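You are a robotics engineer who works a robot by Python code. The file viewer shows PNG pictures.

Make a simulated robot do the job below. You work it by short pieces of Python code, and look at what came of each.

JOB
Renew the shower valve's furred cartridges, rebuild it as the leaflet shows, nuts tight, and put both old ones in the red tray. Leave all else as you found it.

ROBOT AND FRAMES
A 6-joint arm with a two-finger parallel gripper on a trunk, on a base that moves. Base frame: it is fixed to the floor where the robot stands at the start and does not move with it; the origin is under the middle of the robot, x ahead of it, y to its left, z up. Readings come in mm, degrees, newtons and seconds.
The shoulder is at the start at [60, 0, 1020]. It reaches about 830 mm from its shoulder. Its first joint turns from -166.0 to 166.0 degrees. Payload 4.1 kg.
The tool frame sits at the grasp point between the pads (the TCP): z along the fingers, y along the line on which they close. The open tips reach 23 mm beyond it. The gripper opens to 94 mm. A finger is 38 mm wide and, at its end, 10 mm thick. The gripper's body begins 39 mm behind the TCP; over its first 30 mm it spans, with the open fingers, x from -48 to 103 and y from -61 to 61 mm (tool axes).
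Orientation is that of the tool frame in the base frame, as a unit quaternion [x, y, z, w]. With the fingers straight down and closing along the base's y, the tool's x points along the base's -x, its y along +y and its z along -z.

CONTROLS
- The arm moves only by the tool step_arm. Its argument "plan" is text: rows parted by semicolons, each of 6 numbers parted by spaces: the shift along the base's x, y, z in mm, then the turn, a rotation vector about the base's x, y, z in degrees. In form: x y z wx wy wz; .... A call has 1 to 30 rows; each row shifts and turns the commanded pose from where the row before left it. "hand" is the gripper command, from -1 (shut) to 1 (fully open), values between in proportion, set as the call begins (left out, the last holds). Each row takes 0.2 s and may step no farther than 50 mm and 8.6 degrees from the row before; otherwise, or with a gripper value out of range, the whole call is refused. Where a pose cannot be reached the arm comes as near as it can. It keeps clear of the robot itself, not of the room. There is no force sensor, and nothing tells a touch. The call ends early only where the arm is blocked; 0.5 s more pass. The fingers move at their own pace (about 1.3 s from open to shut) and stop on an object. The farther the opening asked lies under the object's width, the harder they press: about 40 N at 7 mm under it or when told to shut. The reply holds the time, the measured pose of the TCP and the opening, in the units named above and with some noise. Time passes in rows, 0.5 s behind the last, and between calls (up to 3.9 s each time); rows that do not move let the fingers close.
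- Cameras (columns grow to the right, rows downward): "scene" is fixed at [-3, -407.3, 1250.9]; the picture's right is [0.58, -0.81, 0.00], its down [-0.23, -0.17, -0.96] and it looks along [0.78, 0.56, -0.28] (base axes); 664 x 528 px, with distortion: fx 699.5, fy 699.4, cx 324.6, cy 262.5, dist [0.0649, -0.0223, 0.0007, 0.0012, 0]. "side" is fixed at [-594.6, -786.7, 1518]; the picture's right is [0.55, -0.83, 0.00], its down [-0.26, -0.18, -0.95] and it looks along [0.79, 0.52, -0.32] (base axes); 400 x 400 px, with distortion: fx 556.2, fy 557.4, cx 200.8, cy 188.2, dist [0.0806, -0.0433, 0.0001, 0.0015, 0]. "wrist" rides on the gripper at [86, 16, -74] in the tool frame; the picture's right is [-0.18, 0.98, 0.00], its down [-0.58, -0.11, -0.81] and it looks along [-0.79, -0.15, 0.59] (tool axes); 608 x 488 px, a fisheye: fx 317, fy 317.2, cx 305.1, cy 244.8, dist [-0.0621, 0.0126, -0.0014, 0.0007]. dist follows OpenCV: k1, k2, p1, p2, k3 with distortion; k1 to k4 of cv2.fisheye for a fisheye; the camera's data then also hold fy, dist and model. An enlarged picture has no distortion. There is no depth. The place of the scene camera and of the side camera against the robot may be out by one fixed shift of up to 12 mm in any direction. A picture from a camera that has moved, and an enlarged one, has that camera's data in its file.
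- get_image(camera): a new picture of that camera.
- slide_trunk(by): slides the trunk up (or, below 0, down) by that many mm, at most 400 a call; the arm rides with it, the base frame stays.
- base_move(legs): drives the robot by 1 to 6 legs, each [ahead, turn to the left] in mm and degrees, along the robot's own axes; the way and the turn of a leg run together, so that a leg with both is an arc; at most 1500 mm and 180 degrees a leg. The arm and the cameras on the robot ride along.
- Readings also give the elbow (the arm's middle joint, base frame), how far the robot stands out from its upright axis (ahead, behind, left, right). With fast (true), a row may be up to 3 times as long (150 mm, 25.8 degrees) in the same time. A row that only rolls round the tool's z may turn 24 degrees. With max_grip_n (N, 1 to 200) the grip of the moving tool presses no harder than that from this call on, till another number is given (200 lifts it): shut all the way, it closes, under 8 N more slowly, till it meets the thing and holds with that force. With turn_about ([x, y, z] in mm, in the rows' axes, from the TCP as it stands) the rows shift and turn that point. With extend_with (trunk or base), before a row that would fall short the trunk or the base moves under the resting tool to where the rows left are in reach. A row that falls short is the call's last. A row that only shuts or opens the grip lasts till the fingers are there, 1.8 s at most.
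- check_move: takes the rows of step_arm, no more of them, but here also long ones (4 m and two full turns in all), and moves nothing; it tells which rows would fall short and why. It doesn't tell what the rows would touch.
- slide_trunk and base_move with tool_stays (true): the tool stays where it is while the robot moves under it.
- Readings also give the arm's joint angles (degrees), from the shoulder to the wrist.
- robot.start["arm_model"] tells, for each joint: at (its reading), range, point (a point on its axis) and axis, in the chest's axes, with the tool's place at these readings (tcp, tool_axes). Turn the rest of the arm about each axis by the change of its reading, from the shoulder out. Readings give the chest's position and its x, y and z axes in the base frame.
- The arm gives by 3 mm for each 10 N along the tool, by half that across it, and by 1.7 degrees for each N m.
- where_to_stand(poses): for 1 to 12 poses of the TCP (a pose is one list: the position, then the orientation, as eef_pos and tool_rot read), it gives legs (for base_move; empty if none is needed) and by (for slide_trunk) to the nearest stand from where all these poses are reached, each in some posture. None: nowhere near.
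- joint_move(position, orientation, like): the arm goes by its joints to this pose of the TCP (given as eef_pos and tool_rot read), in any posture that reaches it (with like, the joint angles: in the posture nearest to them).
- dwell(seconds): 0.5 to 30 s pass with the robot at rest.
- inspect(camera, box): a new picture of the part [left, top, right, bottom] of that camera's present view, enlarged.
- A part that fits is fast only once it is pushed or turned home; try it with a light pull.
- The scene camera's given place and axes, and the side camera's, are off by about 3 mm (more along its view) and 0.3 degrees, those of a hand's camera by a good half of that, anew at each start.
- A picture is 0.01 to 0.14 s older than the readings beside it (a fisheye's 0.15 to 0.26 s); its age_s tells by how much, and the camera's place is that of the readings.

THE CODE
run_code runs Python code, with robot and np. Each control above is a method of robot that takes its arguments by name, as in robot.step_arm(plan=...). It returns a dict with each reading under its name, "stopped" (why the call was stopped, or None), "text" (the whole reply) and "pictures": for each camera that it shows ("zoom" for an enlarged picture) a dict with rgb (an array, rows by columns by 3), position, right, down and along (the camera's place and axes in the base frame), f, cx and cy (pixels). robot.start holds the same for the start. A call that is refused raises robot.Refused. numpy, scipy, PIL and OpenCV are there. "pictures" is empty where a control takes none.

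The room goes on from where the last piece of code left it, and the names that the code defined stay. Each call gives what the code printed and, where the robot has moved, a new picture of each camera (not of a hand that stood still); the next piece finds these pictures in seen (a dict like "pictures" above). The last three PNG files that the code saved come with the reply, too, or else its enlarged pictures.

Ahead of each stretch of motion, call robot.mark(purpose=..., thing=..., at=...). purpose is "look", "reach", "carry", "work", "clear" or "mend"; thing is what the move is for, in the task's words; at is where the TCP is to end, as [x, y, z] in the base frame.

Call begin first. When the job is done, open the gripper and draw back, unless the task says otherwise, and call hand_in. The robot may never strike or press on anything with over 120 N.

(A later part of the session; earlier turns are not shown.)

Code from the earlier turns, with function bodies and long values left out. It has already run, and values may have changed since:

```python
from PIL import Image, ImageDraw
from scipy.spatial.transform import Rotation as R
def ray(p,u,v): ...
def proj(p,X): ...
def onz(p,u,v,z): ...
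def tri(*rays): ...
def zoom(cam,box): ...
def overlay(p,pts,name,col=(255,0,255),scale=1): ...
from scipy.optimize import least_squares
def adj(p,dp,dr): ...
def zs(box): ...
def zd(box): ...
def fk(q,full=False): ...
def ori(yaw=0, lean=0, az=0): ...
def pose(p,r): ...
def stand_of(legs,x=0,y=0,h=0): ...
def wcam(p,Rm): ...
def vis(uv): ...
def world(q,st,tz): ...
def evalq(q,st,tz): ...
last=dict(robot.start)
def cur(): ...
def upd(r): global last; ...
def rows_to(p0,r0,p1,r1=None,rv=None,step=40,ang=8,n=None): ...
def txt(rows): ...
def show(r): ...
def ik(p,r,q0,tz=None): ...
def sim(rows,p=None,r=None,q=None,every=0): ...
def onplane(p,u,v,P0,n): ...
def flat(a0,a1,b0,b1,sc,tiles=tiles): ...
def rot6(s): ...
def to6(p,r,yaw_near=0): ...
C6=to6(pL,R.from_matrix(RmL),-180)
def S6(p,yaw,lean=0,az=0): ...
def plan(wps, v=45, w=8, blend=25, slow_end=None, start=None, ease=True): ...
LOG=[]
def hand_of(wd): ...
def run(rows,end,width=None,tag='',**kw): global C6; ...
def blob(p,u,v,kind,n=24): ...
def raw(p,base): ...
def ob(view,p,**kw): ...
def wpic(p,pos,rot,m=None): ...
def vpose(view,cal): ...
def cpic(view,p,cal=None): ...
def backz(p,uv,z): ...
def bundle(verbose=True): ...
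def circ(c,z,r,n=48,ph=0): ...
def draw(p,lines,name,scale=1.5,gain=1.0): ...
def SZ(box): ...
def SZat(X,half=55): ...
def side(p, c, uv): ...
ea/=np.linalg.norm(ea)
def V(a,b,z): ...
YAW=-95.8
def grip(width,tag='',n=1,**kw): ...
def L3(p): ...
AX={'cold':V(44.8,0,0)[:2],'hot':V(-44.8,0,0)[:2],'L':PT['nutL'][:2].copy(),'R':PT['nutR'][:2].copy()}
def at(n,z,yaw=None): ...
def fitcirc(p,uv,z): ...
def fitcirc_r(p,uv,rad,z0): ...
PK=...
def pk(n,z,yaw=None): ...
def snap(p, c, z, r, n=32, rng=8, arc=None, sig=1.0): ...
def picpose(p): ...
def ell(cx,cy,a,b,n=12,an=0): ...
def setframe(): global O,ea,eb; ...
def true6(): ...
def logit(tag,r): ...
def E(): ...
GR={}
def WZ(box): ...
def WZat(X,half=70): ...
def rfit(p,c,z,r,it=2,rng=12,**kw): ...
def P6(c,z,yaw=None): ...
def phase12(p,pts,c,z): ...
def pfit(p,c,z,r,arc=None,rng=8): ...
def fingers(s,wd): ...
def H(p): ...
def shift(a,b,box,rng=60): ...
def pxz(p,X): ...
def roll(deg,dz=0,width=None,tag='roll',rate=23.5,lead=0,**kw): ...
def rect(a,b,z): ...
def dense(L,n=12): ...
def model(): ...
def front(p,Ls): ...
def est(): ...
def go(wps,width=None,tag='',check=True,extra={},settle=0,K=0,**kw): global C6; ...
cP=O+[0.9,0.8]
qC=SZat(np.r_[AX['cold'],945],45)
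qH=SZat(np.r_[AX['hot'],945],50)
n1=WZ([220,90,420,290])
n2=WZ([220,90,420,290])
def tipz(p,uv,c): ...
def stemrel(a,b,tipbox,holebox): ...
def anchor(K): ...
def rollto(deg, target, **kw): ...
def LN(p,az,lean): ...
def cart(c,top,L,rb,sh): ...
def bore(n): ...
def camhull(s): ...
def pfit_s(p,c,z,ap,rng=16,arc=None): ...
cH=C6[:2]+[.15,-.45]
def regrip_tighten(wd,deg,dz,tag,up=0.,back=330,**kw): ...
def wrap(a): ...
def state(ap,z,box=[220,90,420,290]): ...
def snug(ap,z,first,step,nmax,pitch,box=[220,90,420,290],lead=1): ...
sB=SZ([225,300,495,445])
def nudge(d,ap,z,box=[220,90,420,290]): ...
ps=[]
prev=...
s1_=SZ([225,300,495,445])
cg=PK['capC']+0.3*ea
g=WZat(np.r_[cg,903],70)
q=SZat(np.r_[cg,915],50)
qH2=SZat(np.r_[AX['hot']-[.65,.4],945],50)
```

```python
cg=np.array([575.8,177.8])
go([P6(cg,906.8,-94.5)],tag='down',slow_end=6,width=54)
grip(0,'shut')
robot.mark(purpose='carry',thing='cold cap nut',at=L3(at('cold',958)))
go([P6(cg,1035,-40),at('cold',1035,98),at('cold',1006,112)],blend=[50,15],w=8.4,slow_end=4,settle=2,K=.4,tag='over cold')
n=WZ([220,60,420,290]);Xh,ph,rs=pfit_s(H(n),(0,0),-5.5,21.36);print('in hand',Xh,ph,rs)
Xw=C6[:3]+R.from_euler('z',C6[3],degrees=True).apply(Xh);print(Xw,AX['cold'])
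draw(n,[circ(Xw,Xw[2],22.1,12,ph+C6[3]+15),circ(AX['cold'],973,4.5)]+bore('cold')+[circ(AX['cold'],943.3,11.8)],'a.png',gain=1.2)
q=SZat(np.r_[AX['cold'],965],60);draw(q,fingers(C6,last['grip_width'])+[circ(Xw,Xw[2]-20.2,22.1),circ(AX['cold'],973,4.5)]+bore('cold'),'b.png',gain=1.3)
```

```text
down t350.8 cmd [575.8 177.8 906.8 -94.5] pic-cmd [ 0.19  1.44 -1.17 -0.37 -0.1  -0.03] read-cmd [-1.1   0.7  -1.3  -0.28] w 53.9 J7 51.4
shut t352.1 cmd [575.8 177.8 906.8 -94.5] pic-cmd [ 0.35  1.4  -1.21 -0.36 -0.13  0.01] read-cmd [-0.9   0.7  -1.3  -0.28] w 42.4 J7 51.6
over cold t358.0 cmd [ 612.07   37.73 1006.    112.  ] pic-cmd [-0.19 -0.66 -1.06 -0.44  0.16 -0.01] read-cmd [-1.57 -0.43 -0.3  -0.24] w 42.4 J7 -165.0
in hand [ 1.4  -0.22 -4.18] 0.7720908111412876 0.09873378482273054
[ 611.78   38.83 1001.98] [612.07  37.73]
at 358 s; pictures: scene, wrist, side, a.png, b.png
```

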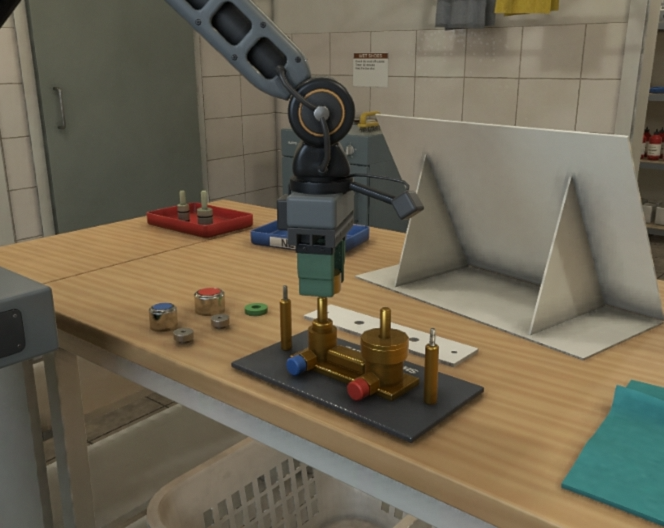

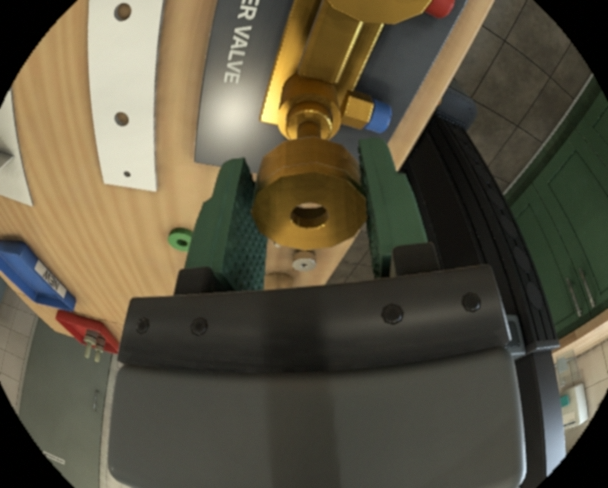

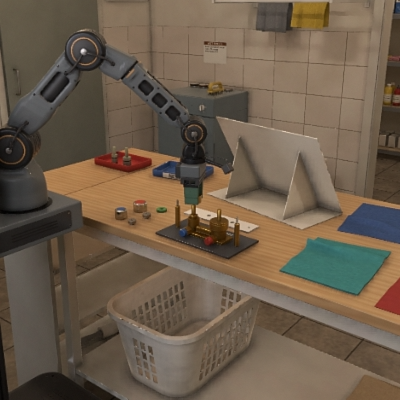

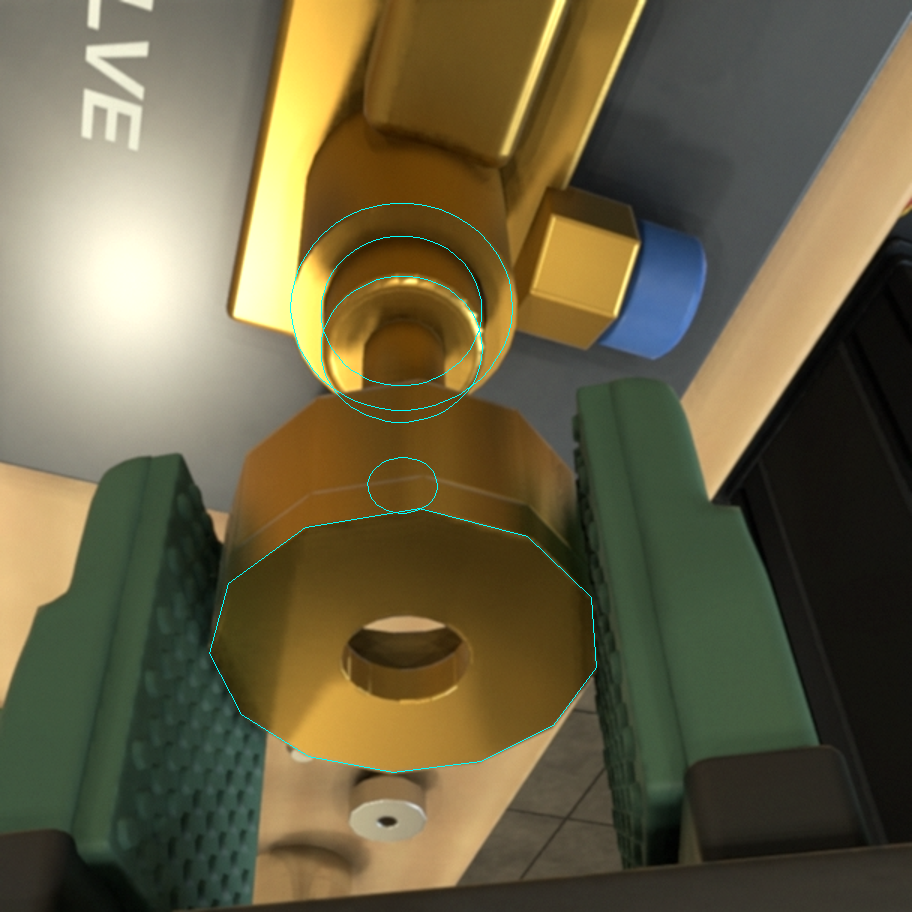

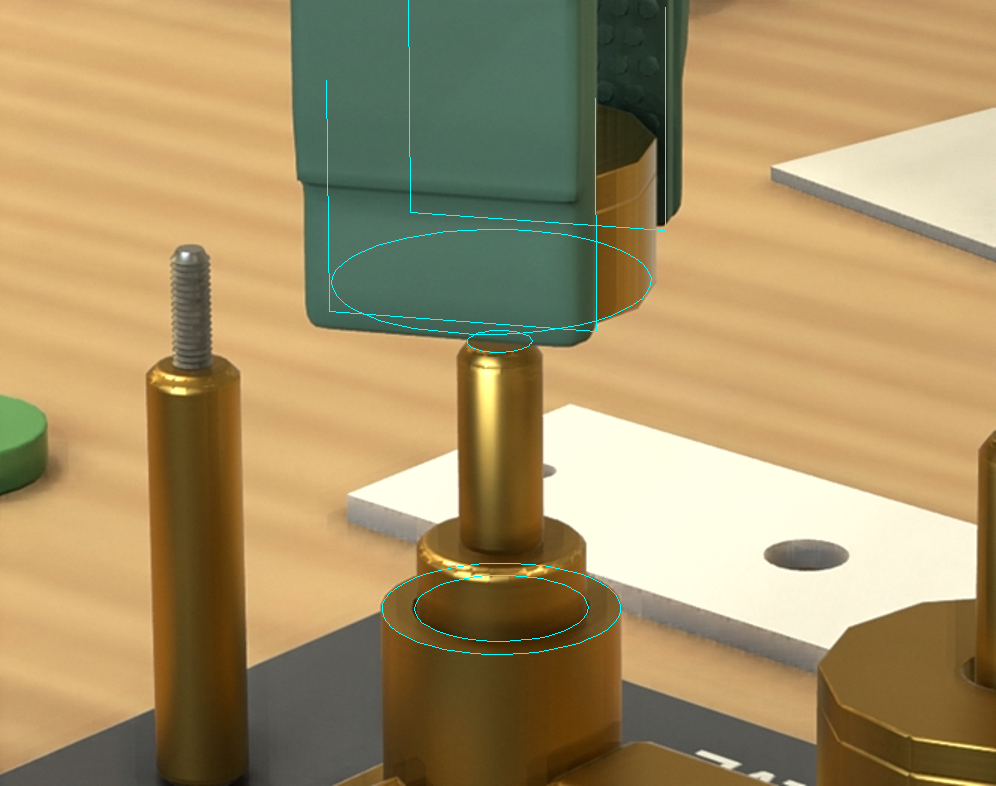

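```python
cC=C6[:2]+.35*np.array([.585,-.81])
robot.mark(purpose='work',thing='cold cap nut',at=L3(P6(cC,953.5)))
go([P6(cC,1000,112),P6(cC,956.5,112)],v=12,blend=2,slow_end=2.5,tag='onto thread',settle=1)
p0_=WZ([220,90,420,290]);qa=SZat(np.r_[AX['cold'],945],45)
roll(-330,-1.375,tag='tighten 0');p1_=WZ([220,90,420,290]);qb=SZat(np.r_[AX['cold'],945],45)
Image.fromarray(np.hstack([p['rgb'][250:,150:400] for p in (p0_,p1_,n2,n1)])).save('a.png')
draw(qa,[circ(AX['cold'],933,22.1)],'b.png',gain=1.3);draw(qb,[circ(AX['cold'],931.6,22.1)],'c.png',gain=1.3)
```

```text
onto thread t359.5 cmd [612.3   37.17 956.5  112.  ] pic-cmd [-1.73 -0.55  0.8  -0.45  0.12  0.09] read-cmd [-2.1  -0.27 -0.4  -0.4 ] w 42.4 J7 -164.9
tighten 0 t363.1 cmd [ 612.3    37.17  955.12 -218.  ] pic-cmd [-0.96 -2.28  0.34 -0.45  0.06  0.2 ] read-cmd [-2.5   0.23 -0.62 -0.43] w 42.4 J7 165.3
at 363 s; pictures: scene, wrist, side, a.png, b.png, c.png
```

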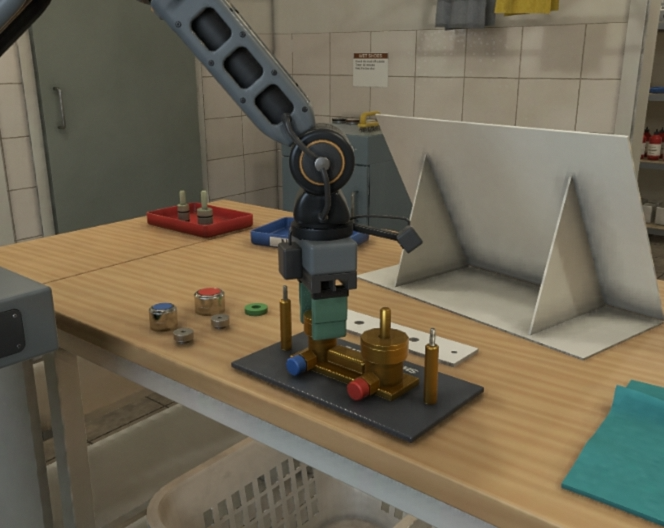

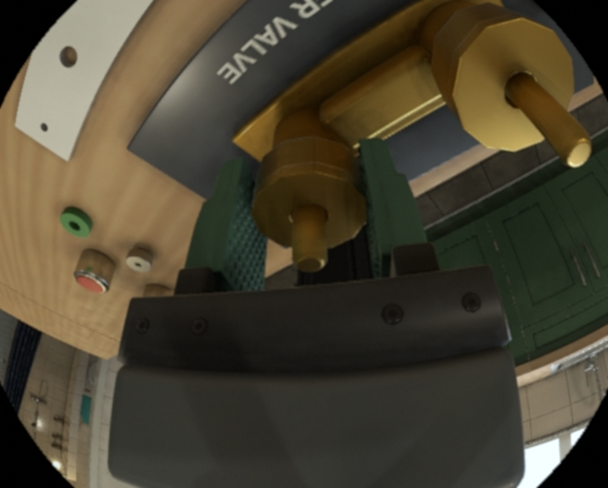

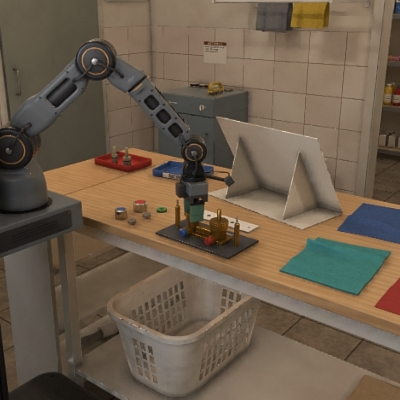

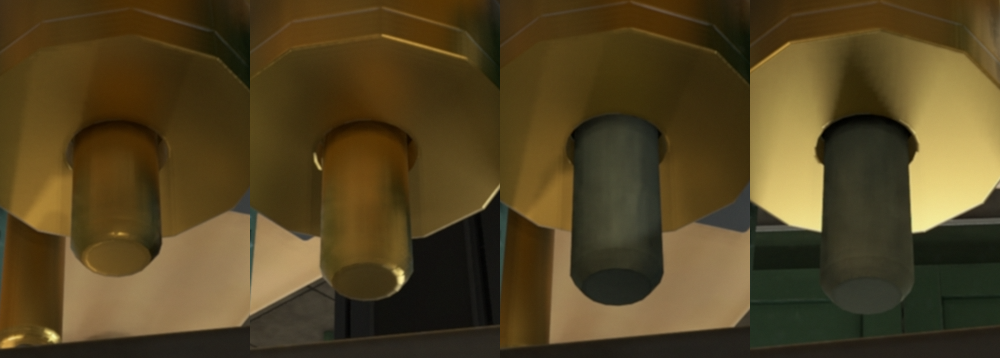

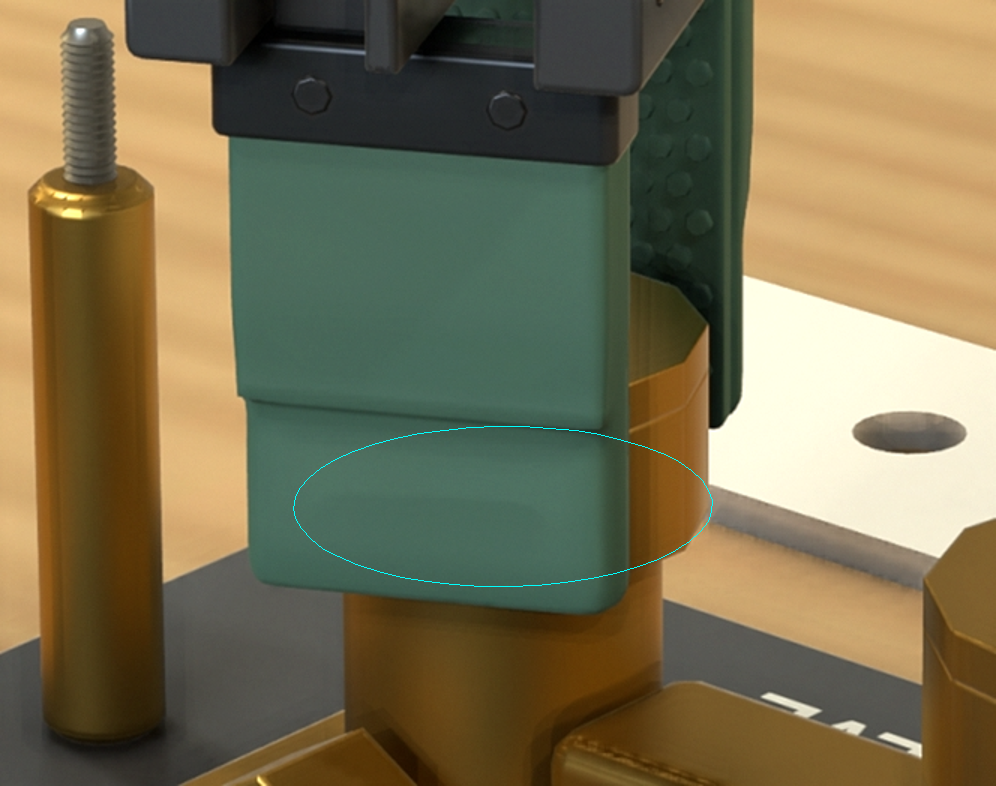

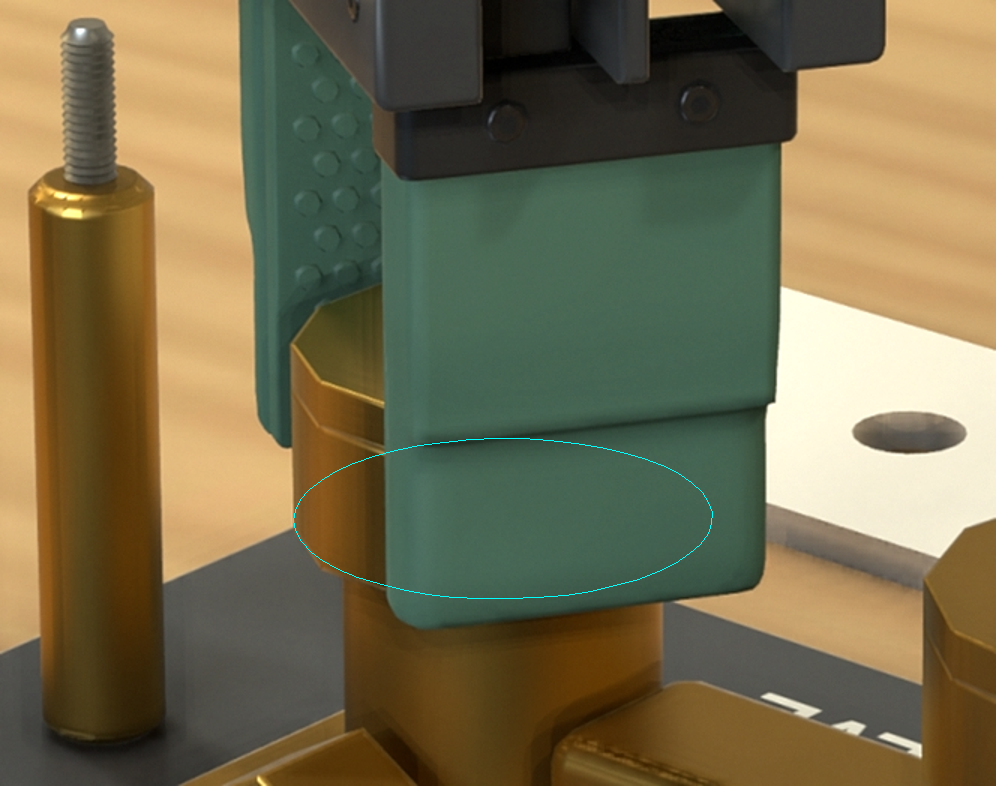

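```python
regrip_tighten(50,330,-1.375,'tighten 1',up=1.0);print(state(21.36,-4.8)[1:])
regrip_tighten(50,330,-1.375,'tighten 2');st=state(21.36,-4.8);print(st[1:])
if abs(st[1])<3 and st[2]<.6:
    roll(240,0,width=50,lead=1,tag='back')
    ps=snug(21.36,-4.8,100,14,6,1.5)
    Image.fromarray(np.hstack([p['rgb'][100:520,60:480] for p in ps[-3:]])).save('a.png')
```

```text
back t367.1 cmd [612.3   37.17 956.12 112.  ] pic-cmd [-1.62  0.13  0.9  -0.33 -0.02 -0.14] read-cmd [-2.8   0.43 -1.02 -0.24] w 50.2 J7 -165.2
tighten 1 t371.3 cmd [ 612.3    37.17  954.75 -218.  ] pic-cmd [-2.04  0.51  1.06 -0.53 -0.    0.02] read-cmd [-3.2  -0.57  0.05 -0.54] w 43.4 J7 165.1
(np.float64(-0.2508903202080859), np.float64(-0.5313857371297388), np.float64(0.2117111316432556), array([ 0.39, -0.08, -4.85]))
back t375.4 cmd [612.3   37.17 954.75 112.  ] pic-cmd [-0.48 -0.56 -1.11 -0.17  0.02  0.04] read-cmd [-1.7   1.03 -2.35 -0.14] w 50.3 J7 -165.0
tighten 2 t379.7 cmd [ 612.3    37.17  953.38 -218.  ] pic-cmd [-1.34 -1.02 -0.58 -0.49 -0.08 -0.02] read-cmd [-4.2   0.83 -1.17 -0.43] w 42.2 J7 165.2
(np.float64(-0.7774864570749713), np.float64(-0.4592183607400102), np.float64(0.26113861324647836), array([-0.67, -0.24, -2.36]))
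back t383.1 cmd [612.3   37.17 953.38  22.  ] pic-cmd [-2.19  0.8   0.32 -0.33 -0.02 -0.07] read-cmd [-3.    0.73 -0.58 -0.32] w 49.8 J7 -75.0
snug t385.2 cmd [612.3   37.17 952.96 -78.  ] pic-cmd [-1.52  0.28  1.41 -0.09 -0.24  0.01] read-cmd [-2.9  -0.27  1.04  0.02] w 42.1 J7 25.2
   turned 100 slip -0.3 yaw lag -0.0 0.23 [ 2.81 -0.65 -7.15]
snug t386.0 cmd [612.3   37.17 952.9  -92.  ] pic-cmd [-1.07  0.87  0.02  0.98 -0.21  0.04] read-cmd [-3.1  -0.07  1.1   0.87] w 42.1 J7 38.2
   turned 114 slip -0.0 yaw lag 0.9 0.1 [ 0.88 -0.5  -5.67]
snug t386.7 cmd [ 612.3    37.17  952.84 -106.  ] pic-cmd [ 1.02  1.29  2.29  1.08 -0.36  0.05] read-cmd [-3.8   1.63 -1.84  1.14] w 43.2 J7 52.1
   turned 128 slip 4.6 yaw lag 1.1 0.05 [ 1.7  -0.01 -4.91]
at 387 s; pictures: scene, wrist, side, a.png
```

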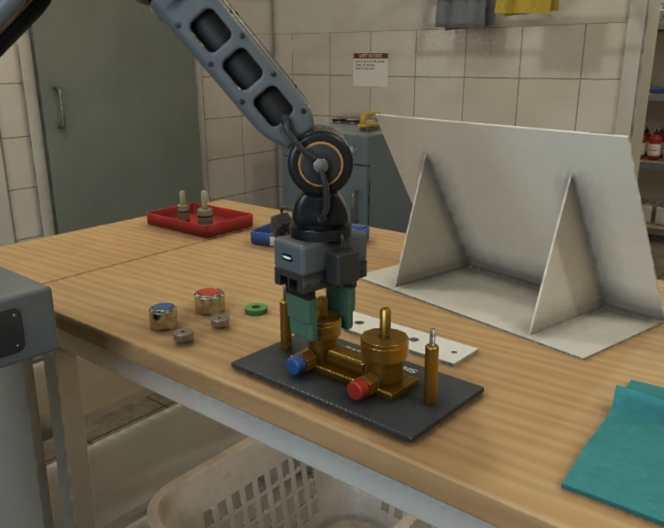

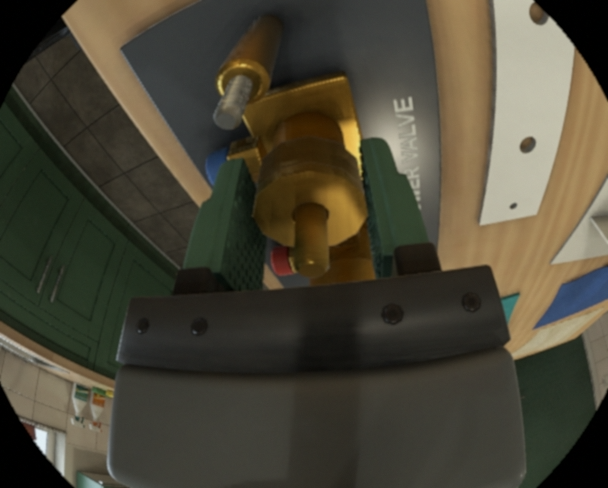

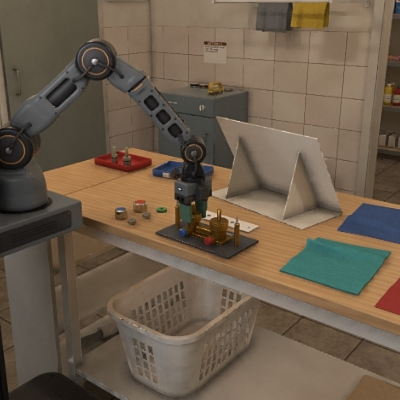

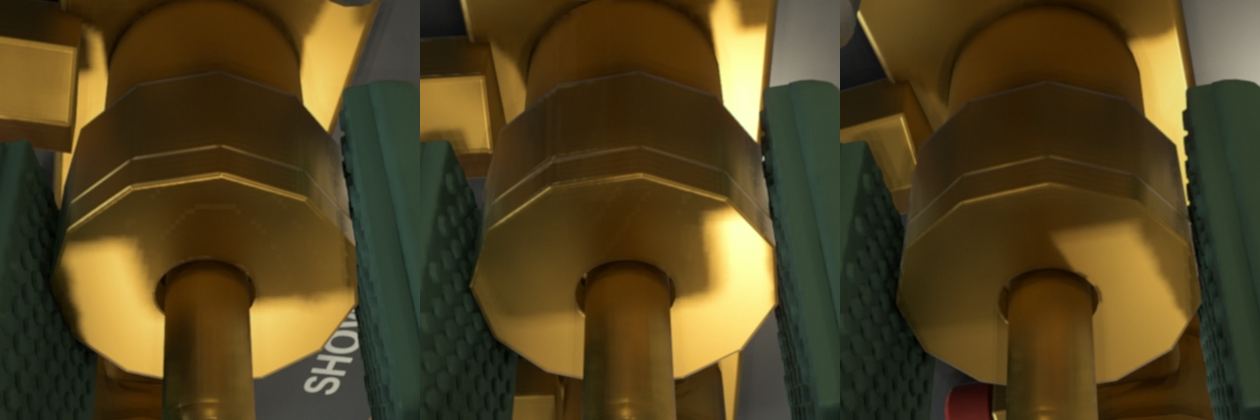

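```python
p,an,ph,ye=nudge(6,21.36,-4.8)
if an>-103:
    robot.mark(purpose='clear',thing='cold cap nut',at=L3(P6(cC,1020)))
    grip(52,'open')
    robot.mark(purpose='reach',thing='plate',at=L3(pk('plate',905)))
    rows,Q=plan([P6(cC,1025,-112),pk('plate',1020),pk('plate',940)],blend=[15,35],slow_end=5)
    run(rows[:3],Q[3],tag='up');run(rows[3:]+[np.zeros(6)]*2,Q[-1],width=74,tag='pre plate');anchor(.4)
    g=WZ([200,0,400,240]);gp=g
    def plate(c,z,yaw=YAW):
        e1=np.array([np.cos(np.radians(yaw+180)),np.sin(np.radians(yaw+180))]);e2=np.array([e1[1],-e1[0]])
        P=lambda a,b:np.r_[c[:2]+a*e1+b*e2,z]
        return [dense(np.array([P(-122,-29),P(122,-29),P(122,29),P(-122,29),P(-122,-29)]),40)]+[circ(P(a,0),z,r) for a,r in((44.85,7),(-44.85,7),(104.65,3.7),(-104.65,3.7))]
    draw(g,front(g,plate(PK['plate'],887)),'a.png')
    qC2=SZ([int(v) for v in (277,298,367,368)]);qC2=SZat(np.r_[AX['cold']-[.65,.45],945],45);Image.fromarray(np.hstack([qC['rgb'],qC2['rgb']])).save('b.png');print(qC['cx'],qC2['cx'],qC['cy'],qC2['cy'])
    q=SZat(np.r_[PK['plate'],905],75);draw(q,fingers(C6,last['grip_width'])+plate(PK['plate'],887),'c.png')
```

```text
nudge t387.2 cmd [ 612.3    37.17  952.84 -112.  ] pic-cmd [ 0.19  1.28  0.19  0.47 -0.33  0.12] read-cmd [-3.7   1.83 -2.04  0.65] w 43.5 J7 58.7
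   nut angle -99.9 slip 11.6 yaw lag 0.6 0.04
open t387.9 cmd [ 612.3    37.17  952.84 -112.  ] pic-cmd [ 0.21  1.23 -1.2  -0.35  0.04 -0.01] read-cmd [-1.9   0.13 -1.74 -0.27] w 52.5 J7 59.2
up t389.0 cmd [ 613.6    37.13 1017.31 -111.84] pic-cmd [-0.22  0.56 -1.48 -0.51 -0.04  0.09] read-cmd [-1.6   0.77 -2.41 -0.43] w 52.5 J7 59.4
pre plate t391.3 cmd [746.75  33.46 940.   -95.8 ] pic-cmd [-0.89  1.81 -0.96 -0.56 -0.02  0.02] read-cmd [-2.55  1.34  0.   -0.52] w 74.2 J7 54.1
351.3 351.3 -154.6 -154.6
at 391 s; pictures: scene, wrist, side, a.png, b.png, c.png
```

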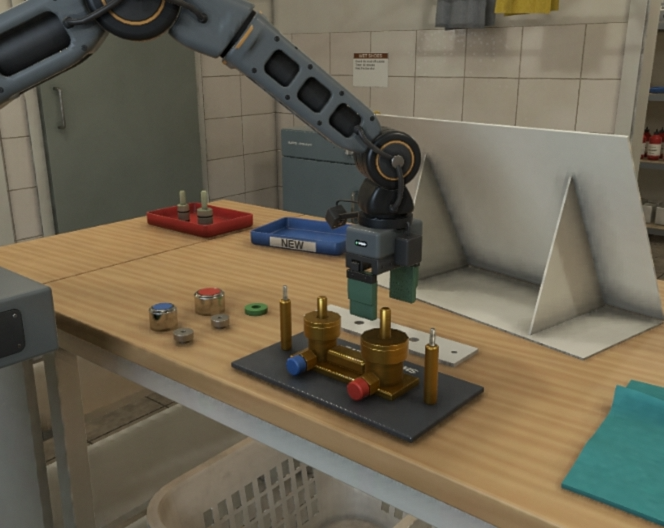

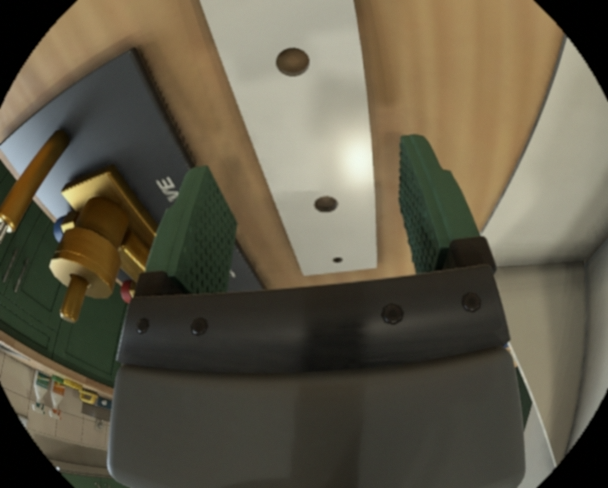

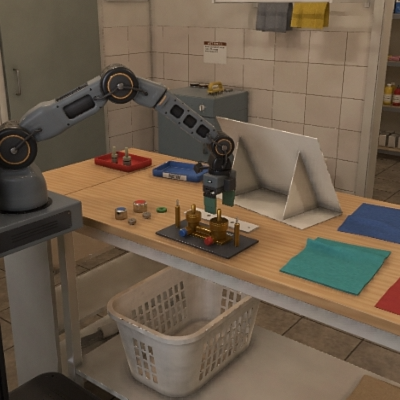

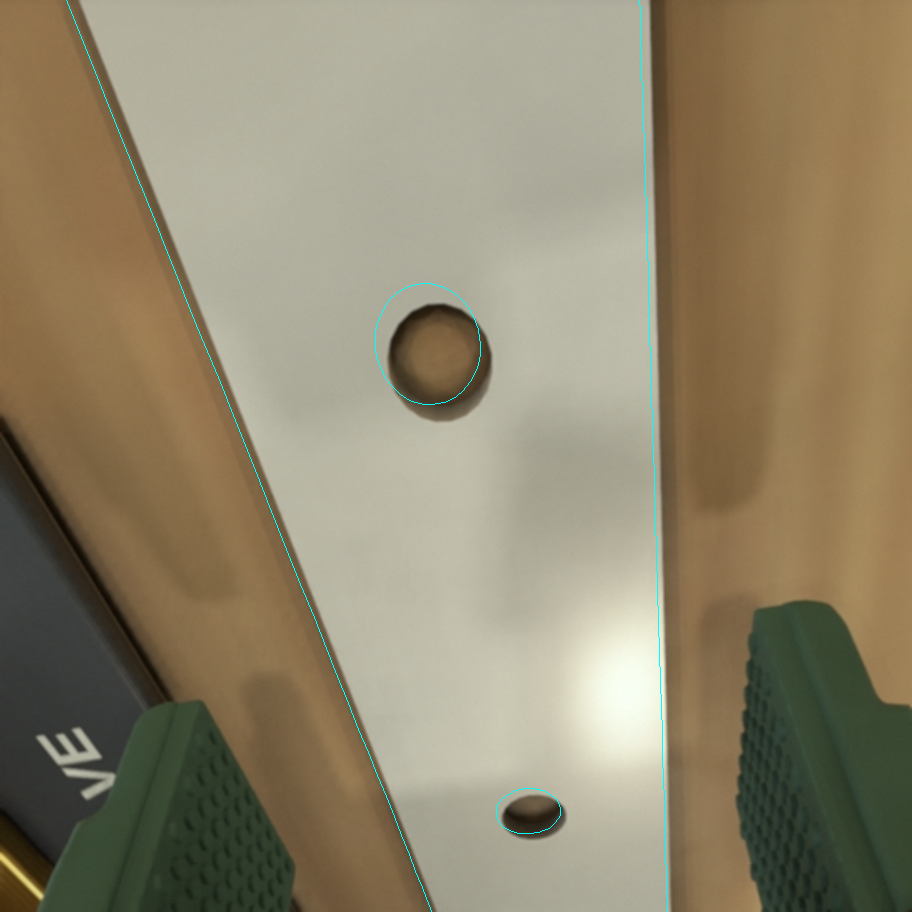

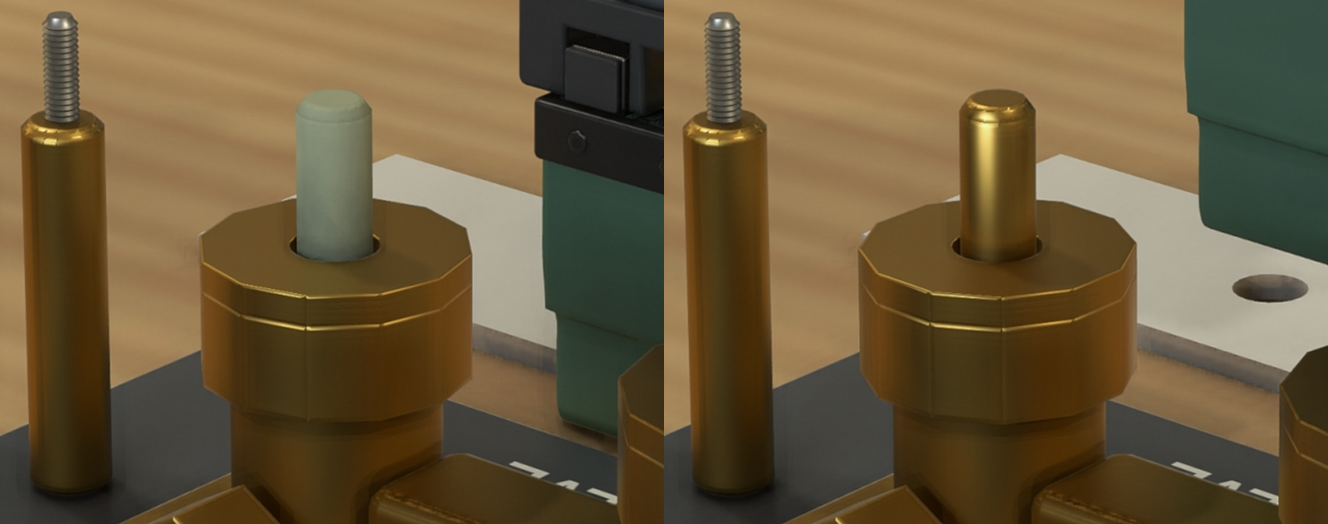

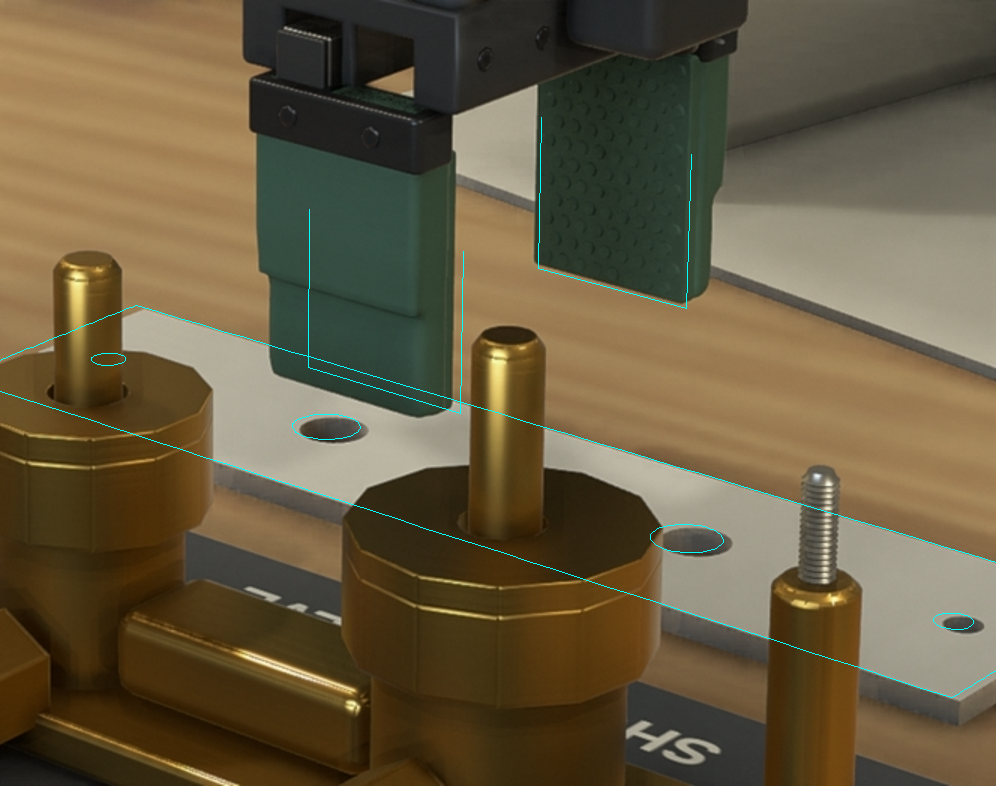

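```python
print(type(GR['plate']), type(GR['plateUp']))
p=WZ([100,0,520,340]); draw(p,plate(np.array([747.7,31.2]),887,-95.8)+fingers(C6,74),'a.png',gain=1.2)
q=GR['plate']; 
print(q.keys() if isinstance(q,dict) else [type(x) for x in q])
Image.fromarray(np.hstack([GR['plate']['rgb'],GR['plateUp']['rgb']])).save('b.png')
s=SZ([0,0,664,528]); draw(s,plate(np.array([747.7,31.2]),887,-95.8),'c.png')
```

```text
<class 'dict'> <class 'dict'>
dict_keys(['position', 'right', 'down', 'along', 'f', 'cx', 'cy', 'age_s', 'rgb'])
at 391 s; pictures: a.png, b.png, c.png
```

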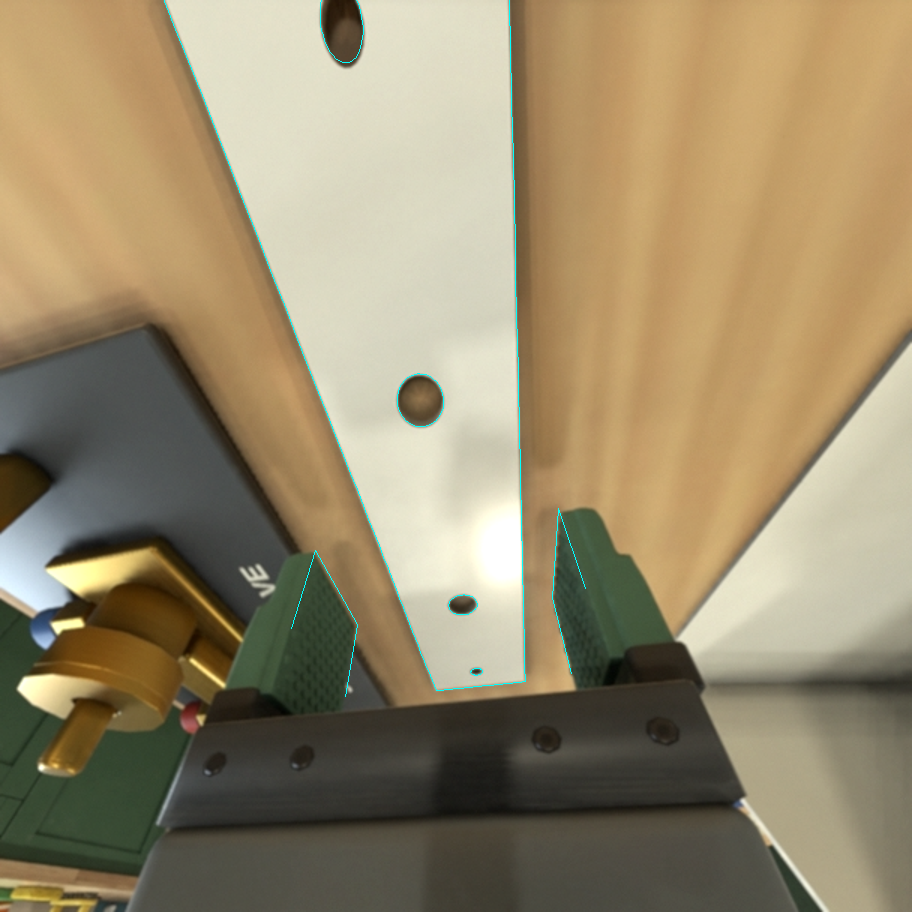

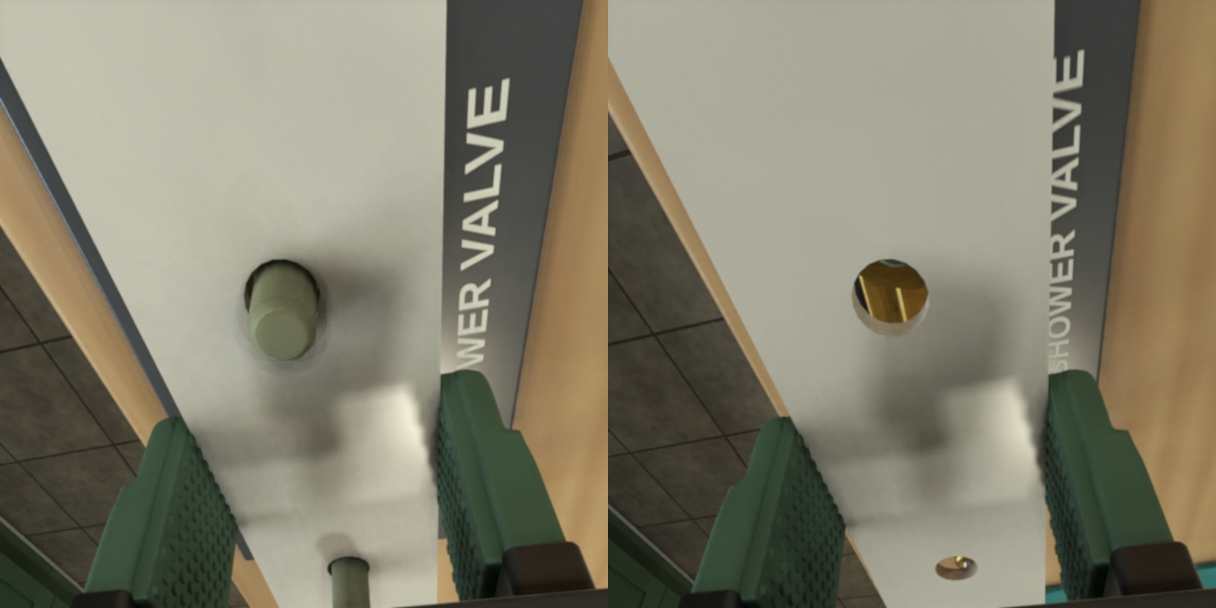

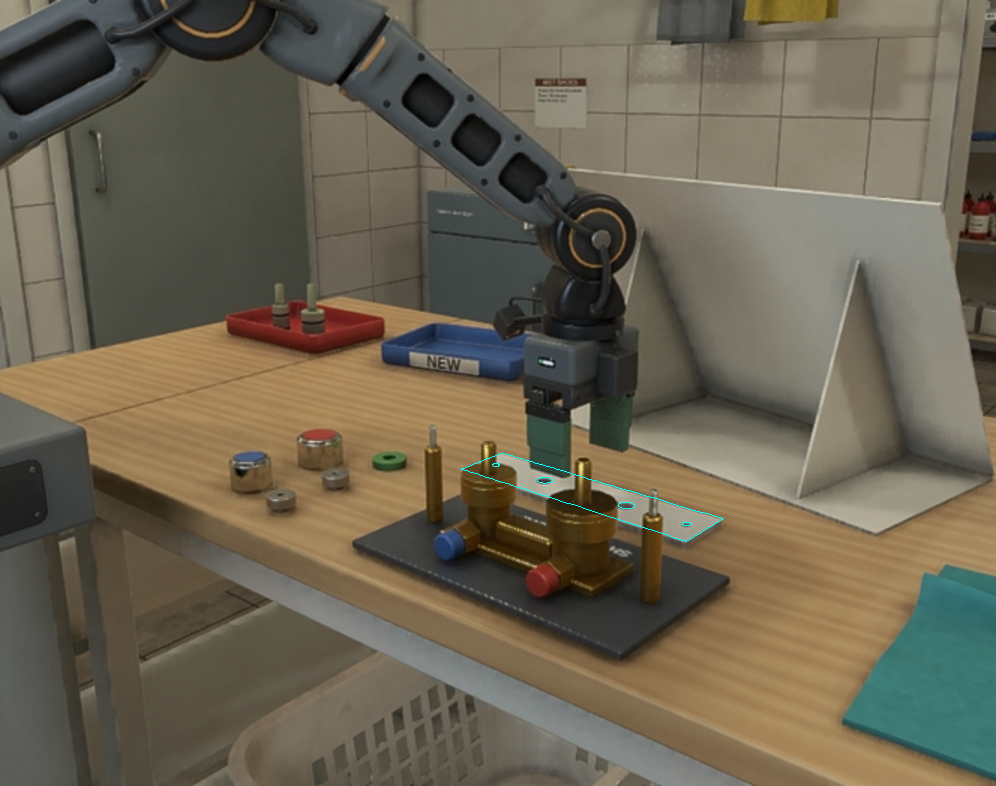

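```python
robot.mark(purpose='reach',thing='plate',at=[747.7,31.2,904.3])
go([P6(np.array([747.7,31.2]),915),P6(np.array([747.7,31.2]),904.3)],width=74,tag='plate dn',slow_end=5)
grip(0,'plate grip')
print(last['grip_width'],last['eef_pos'],est())
p=WZ([180,0,420,280]);GR['plate2']=p
draw(p,plate(np.array([747.7,31.2]),887,-95.8)+fingers(C6,last['grip_width']),'a.png',gain=1.2)
Image.fromarray(np.hstack([GR['plate']['rgb'],p['rgb']])).save('b.png')
```

```text
plate dn t392.5 cmd [747.7  31.2 904.3 -95.8] pic-cmd [ 0.48  0.36 -0.38 -0.54 -0.03 -0.06] read-cmd [-0.6  -0.4  -0.8  -0.52] w 74.2 J7 54.0
plate grip t393.8 cmd [747.7  31.2 904.3 -95.8] pic-cmd [ 0.41  0.37 -0.47 -0.55 -0.02 -0.01] read-cmd [-0.6  -0.5  -0.8  -0.52] w 57.3 J7 54.0
57.3 [747.1, 30.7, 903.5] [748.56  30.98 904.76 -96.33  -0.01   0.07]
at 394 s; pictures: scene, wrist, side, a.png, b.png
```

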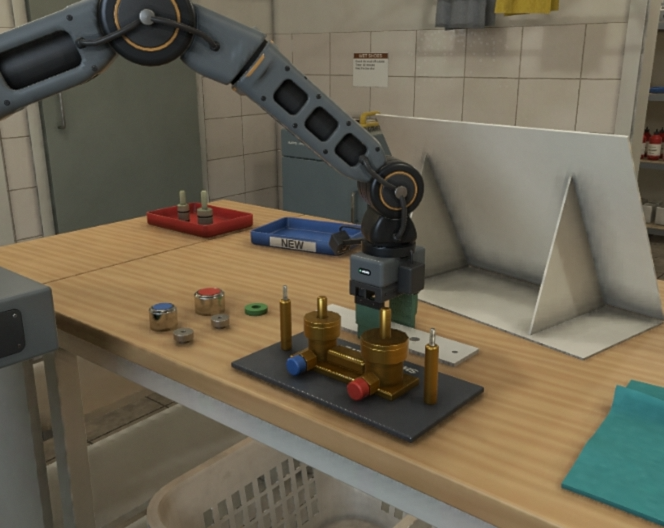

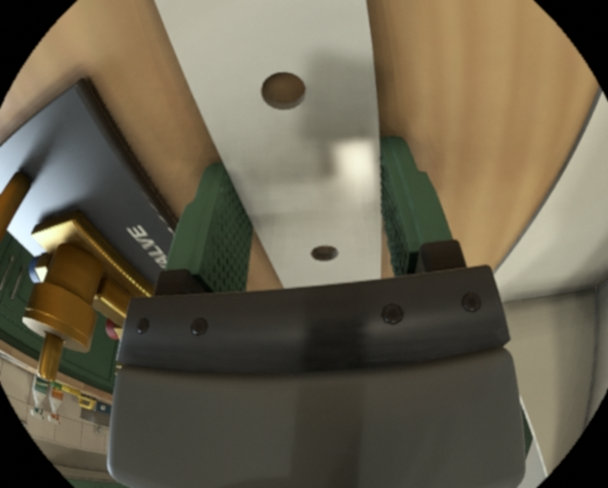

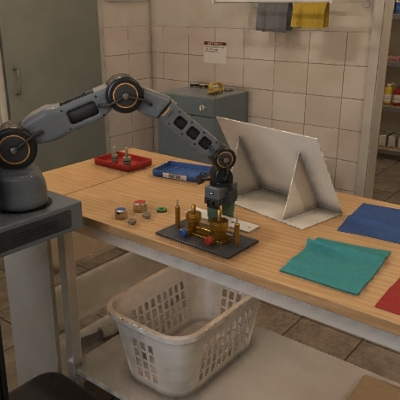

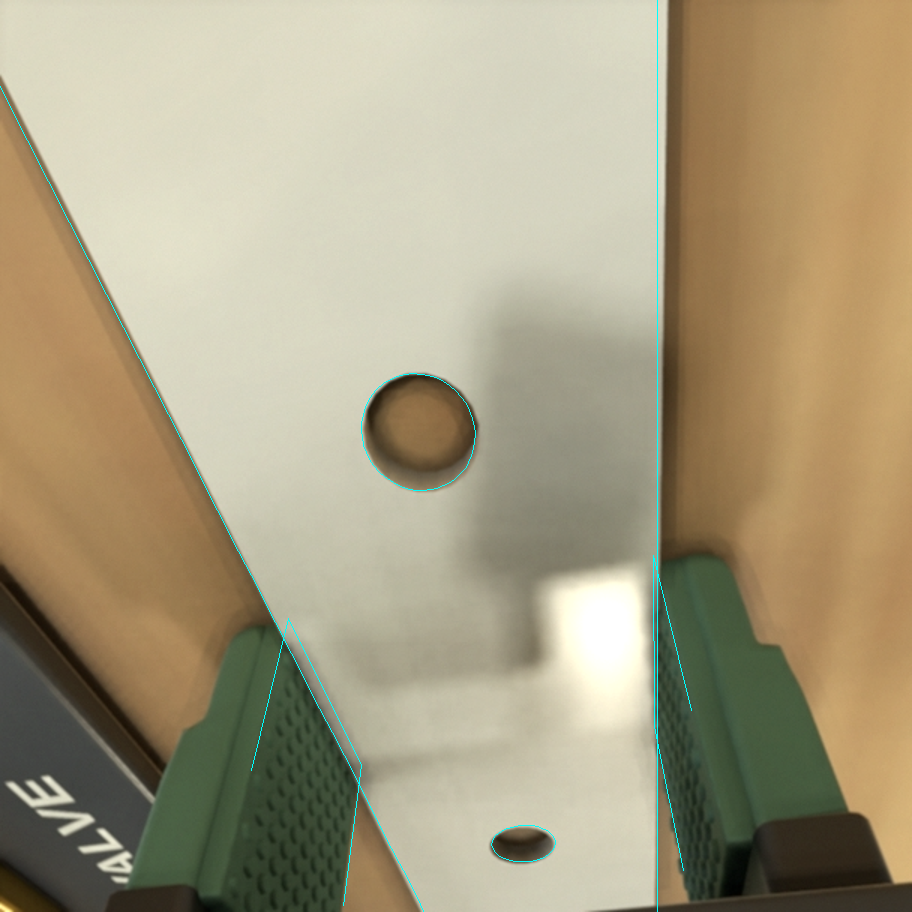

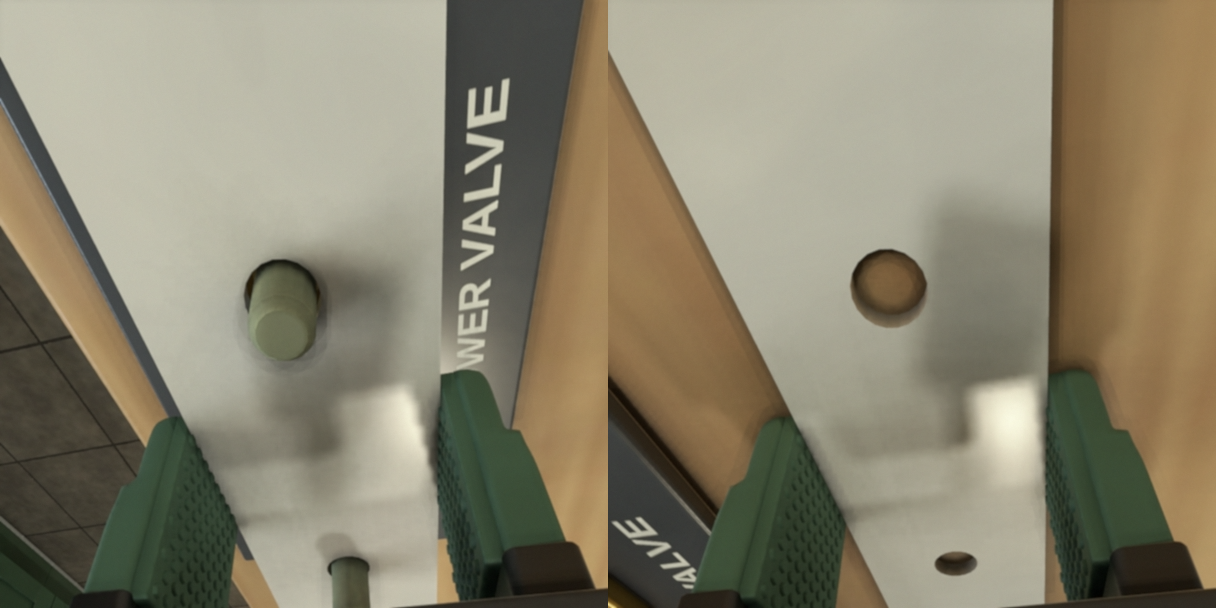

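```python
def platefit(p,z0=-17.5):
    h=H(p);out=[]
    # hand frame: holes along x
    c=[rfit(h,(s*44.85,0),z0,7,rng=14)[0] for s in(-1,1)]
    uv=[snap(h,ci,z0,7,rng=6) for ci in c]
    def f(x):
        e=np.array([np.cos(np.radians(x[3])),np.sin(np.radians(x[3]))]);r=[]
        for s,u,k in zip((-1,1),uv,(1,.5)):
            r.append(k*(np.linalg.norm(backz(h,u,x[2])[:,:2]-x[:2]-s*44.85*e,axis=1)-x[4]))
        return np.concatenate(r)
    s=least_squares(f,[0,0,z0,0,7],loss='cauchy',f_scale=.1);return s.x,np.median(np.abs(s.fun)),c
for k in['plateUp','plateP','plate2']:
    try: print(k,platefit(GR[k]))
    except Exception as e: print(k,e)
print(cP)
for l in (LOG if 'LOG' in globals() else []):
    if 'plate' in str(l[0] if not isinstance(l,dict) else l.get('tag')): print(l if not isinstance(l,dict) else {k:v for k,v in l.items() if k!='pic'})
```

```text
plateUp (array([ -1.94,   0.6 , -13.7 ,  -0.63,   6.48]), np.float64(0.1377543478398333), [array([-45.39,   0.48]), array([48.22, -0.41])])
plateP (array([  1.23,   0.09, -16.91,  -0.01,   7.04]), np.float64(0.04438508531894936), [array([-43.38,  -0.07]), array([46.96, -0.02])])
plate2 (array([ -0.1 ,  -0.1 , -16.9 ,  -0.  ,   7.01]), np.float64(0.03407653441130076), [array([-44.68,  -0.22]), array([45.6 , -0.19])])
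[607.7   -6.54]
{'tag': 'pre plate', 'cmd': array([ 606.8 ,   -7.34, 1005.  ,  -95.8 ,    0.  ,    0.  ]), 'meas': array([ 604.1 ,   -6.5 , 1002.  ,  -95.84,    0.16,   -0.01]), 'cam': array([ 605.09,   -6.7 , 1002.25,  -95.85,    0.02,   -0.06]), 'J': [50.6, 38.5, 0.0, 92.3, 0.0, 49.3, 39.0], 'w': 73.5, 't': 153.9}
{'tag': 'pre plate', 'cmd': array([746.75,  33.46, 940.  , -95.8 ,   0.  ,   0.  ]), 'meas': array([744.2 ,  34.8 , 940.  , -96.32,   0.01,   0.16]), 'cam': array([745.86,  35.27, 939.04, -96.36,  -0.02,   0.02]), 'J': [36.1, 54.8, 0.0, 74.1, 0.0, 51.1, 54.1], 'w': 74.2, 't': 391.3}
{'tag': 'plate dn', 'cmd': array([747.7,  31.2, 904.3, -95.8,   0. ,   0. ]), 'meas': array([747.1 ,  30.8 , 903.5 , -96.32,   0.01,   0.16]), 'cam': array([748.18,  31.56, 903.92, -96.34,  -0.03,  -0.06]), 'J': [36.2, 59.9, 0.0, 71.3, -0.1, 48.8, 54.0], 'w': 74.2, 't': 392.5}
{'tag': 'plate grip', 'cmd': array([747.7,  31.2, 904.3, -95.8,   0. ,   0. ]), 'meas': array([747.1 ,  30.7 , 903.5 , -96.32,   0.01,   0.16]), 'cam': array([748.11,  31.57, 903.83, -96.35,  -0.02,  -0.01]), 'J': [36.2, 59.9, 0.0, 71.3, -0.1, 48.9, 54.0], 'w': 57.3, 't': 393.8}
at 394 s; pictures: none, as the robot has not moved
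```

```python
cO=np.array([607.4,-7.0])
robot.mark(purpose='carry',thing='plate',at=[607.4,-7.0,977.8])
go([P6(np.array([747.7,31.2]),935),P6(np.array([715,22.]),1022),P6(cO,1022),P6(cO,1006.5)],tag='plate over',blend=[20,40,14],v=40,slow_end=4,settle=2)
p=WZ([180,0,420,280]);print(platefit(p),est())
Ls=plate(C6[:2],C6[2]-16.9,C6[3])
stems=[circ(AX['hot'],981,6),circ(AX['cold'],973,6),circ(AX['L'],974,3),circ(AX['R'],974,3)]
draw(p,Ls+stems,'a.png',gain=1.2)
sL=SZat(np.r_[AX['L'],980],45);draw(sL,Ls+stems,'b.png',gain=1.3)
sR=SZat(np.r_[AX['R']*.5+AX['hot']*.5,980],60);draw(sR,Ls+stems,'c.png',gain=1.3)
```

```text
plate over t396.7 cmd [ 607.4   -7.  1006.5  -95.8] pic-cmd [-0.55 -0.84  0.92 -0.62 -0.05  0.1 ] read-cmd [-3.2  -0.5  -1.   -0.52] w 57.3 J7 39.7
(array([ -0.05,  -0.11, -16.96,  -0.03,   7.05]), np.float64(0.04709500015579815), [array([-44.75,  -0.3 ]), array([45.61, -0.22])]) [ 606.48   -7.82 1007.56  -96.37   -0.02    0.13]
at 397 s; pictures: scene, wrist, side, a.png, b.png, c.png
```

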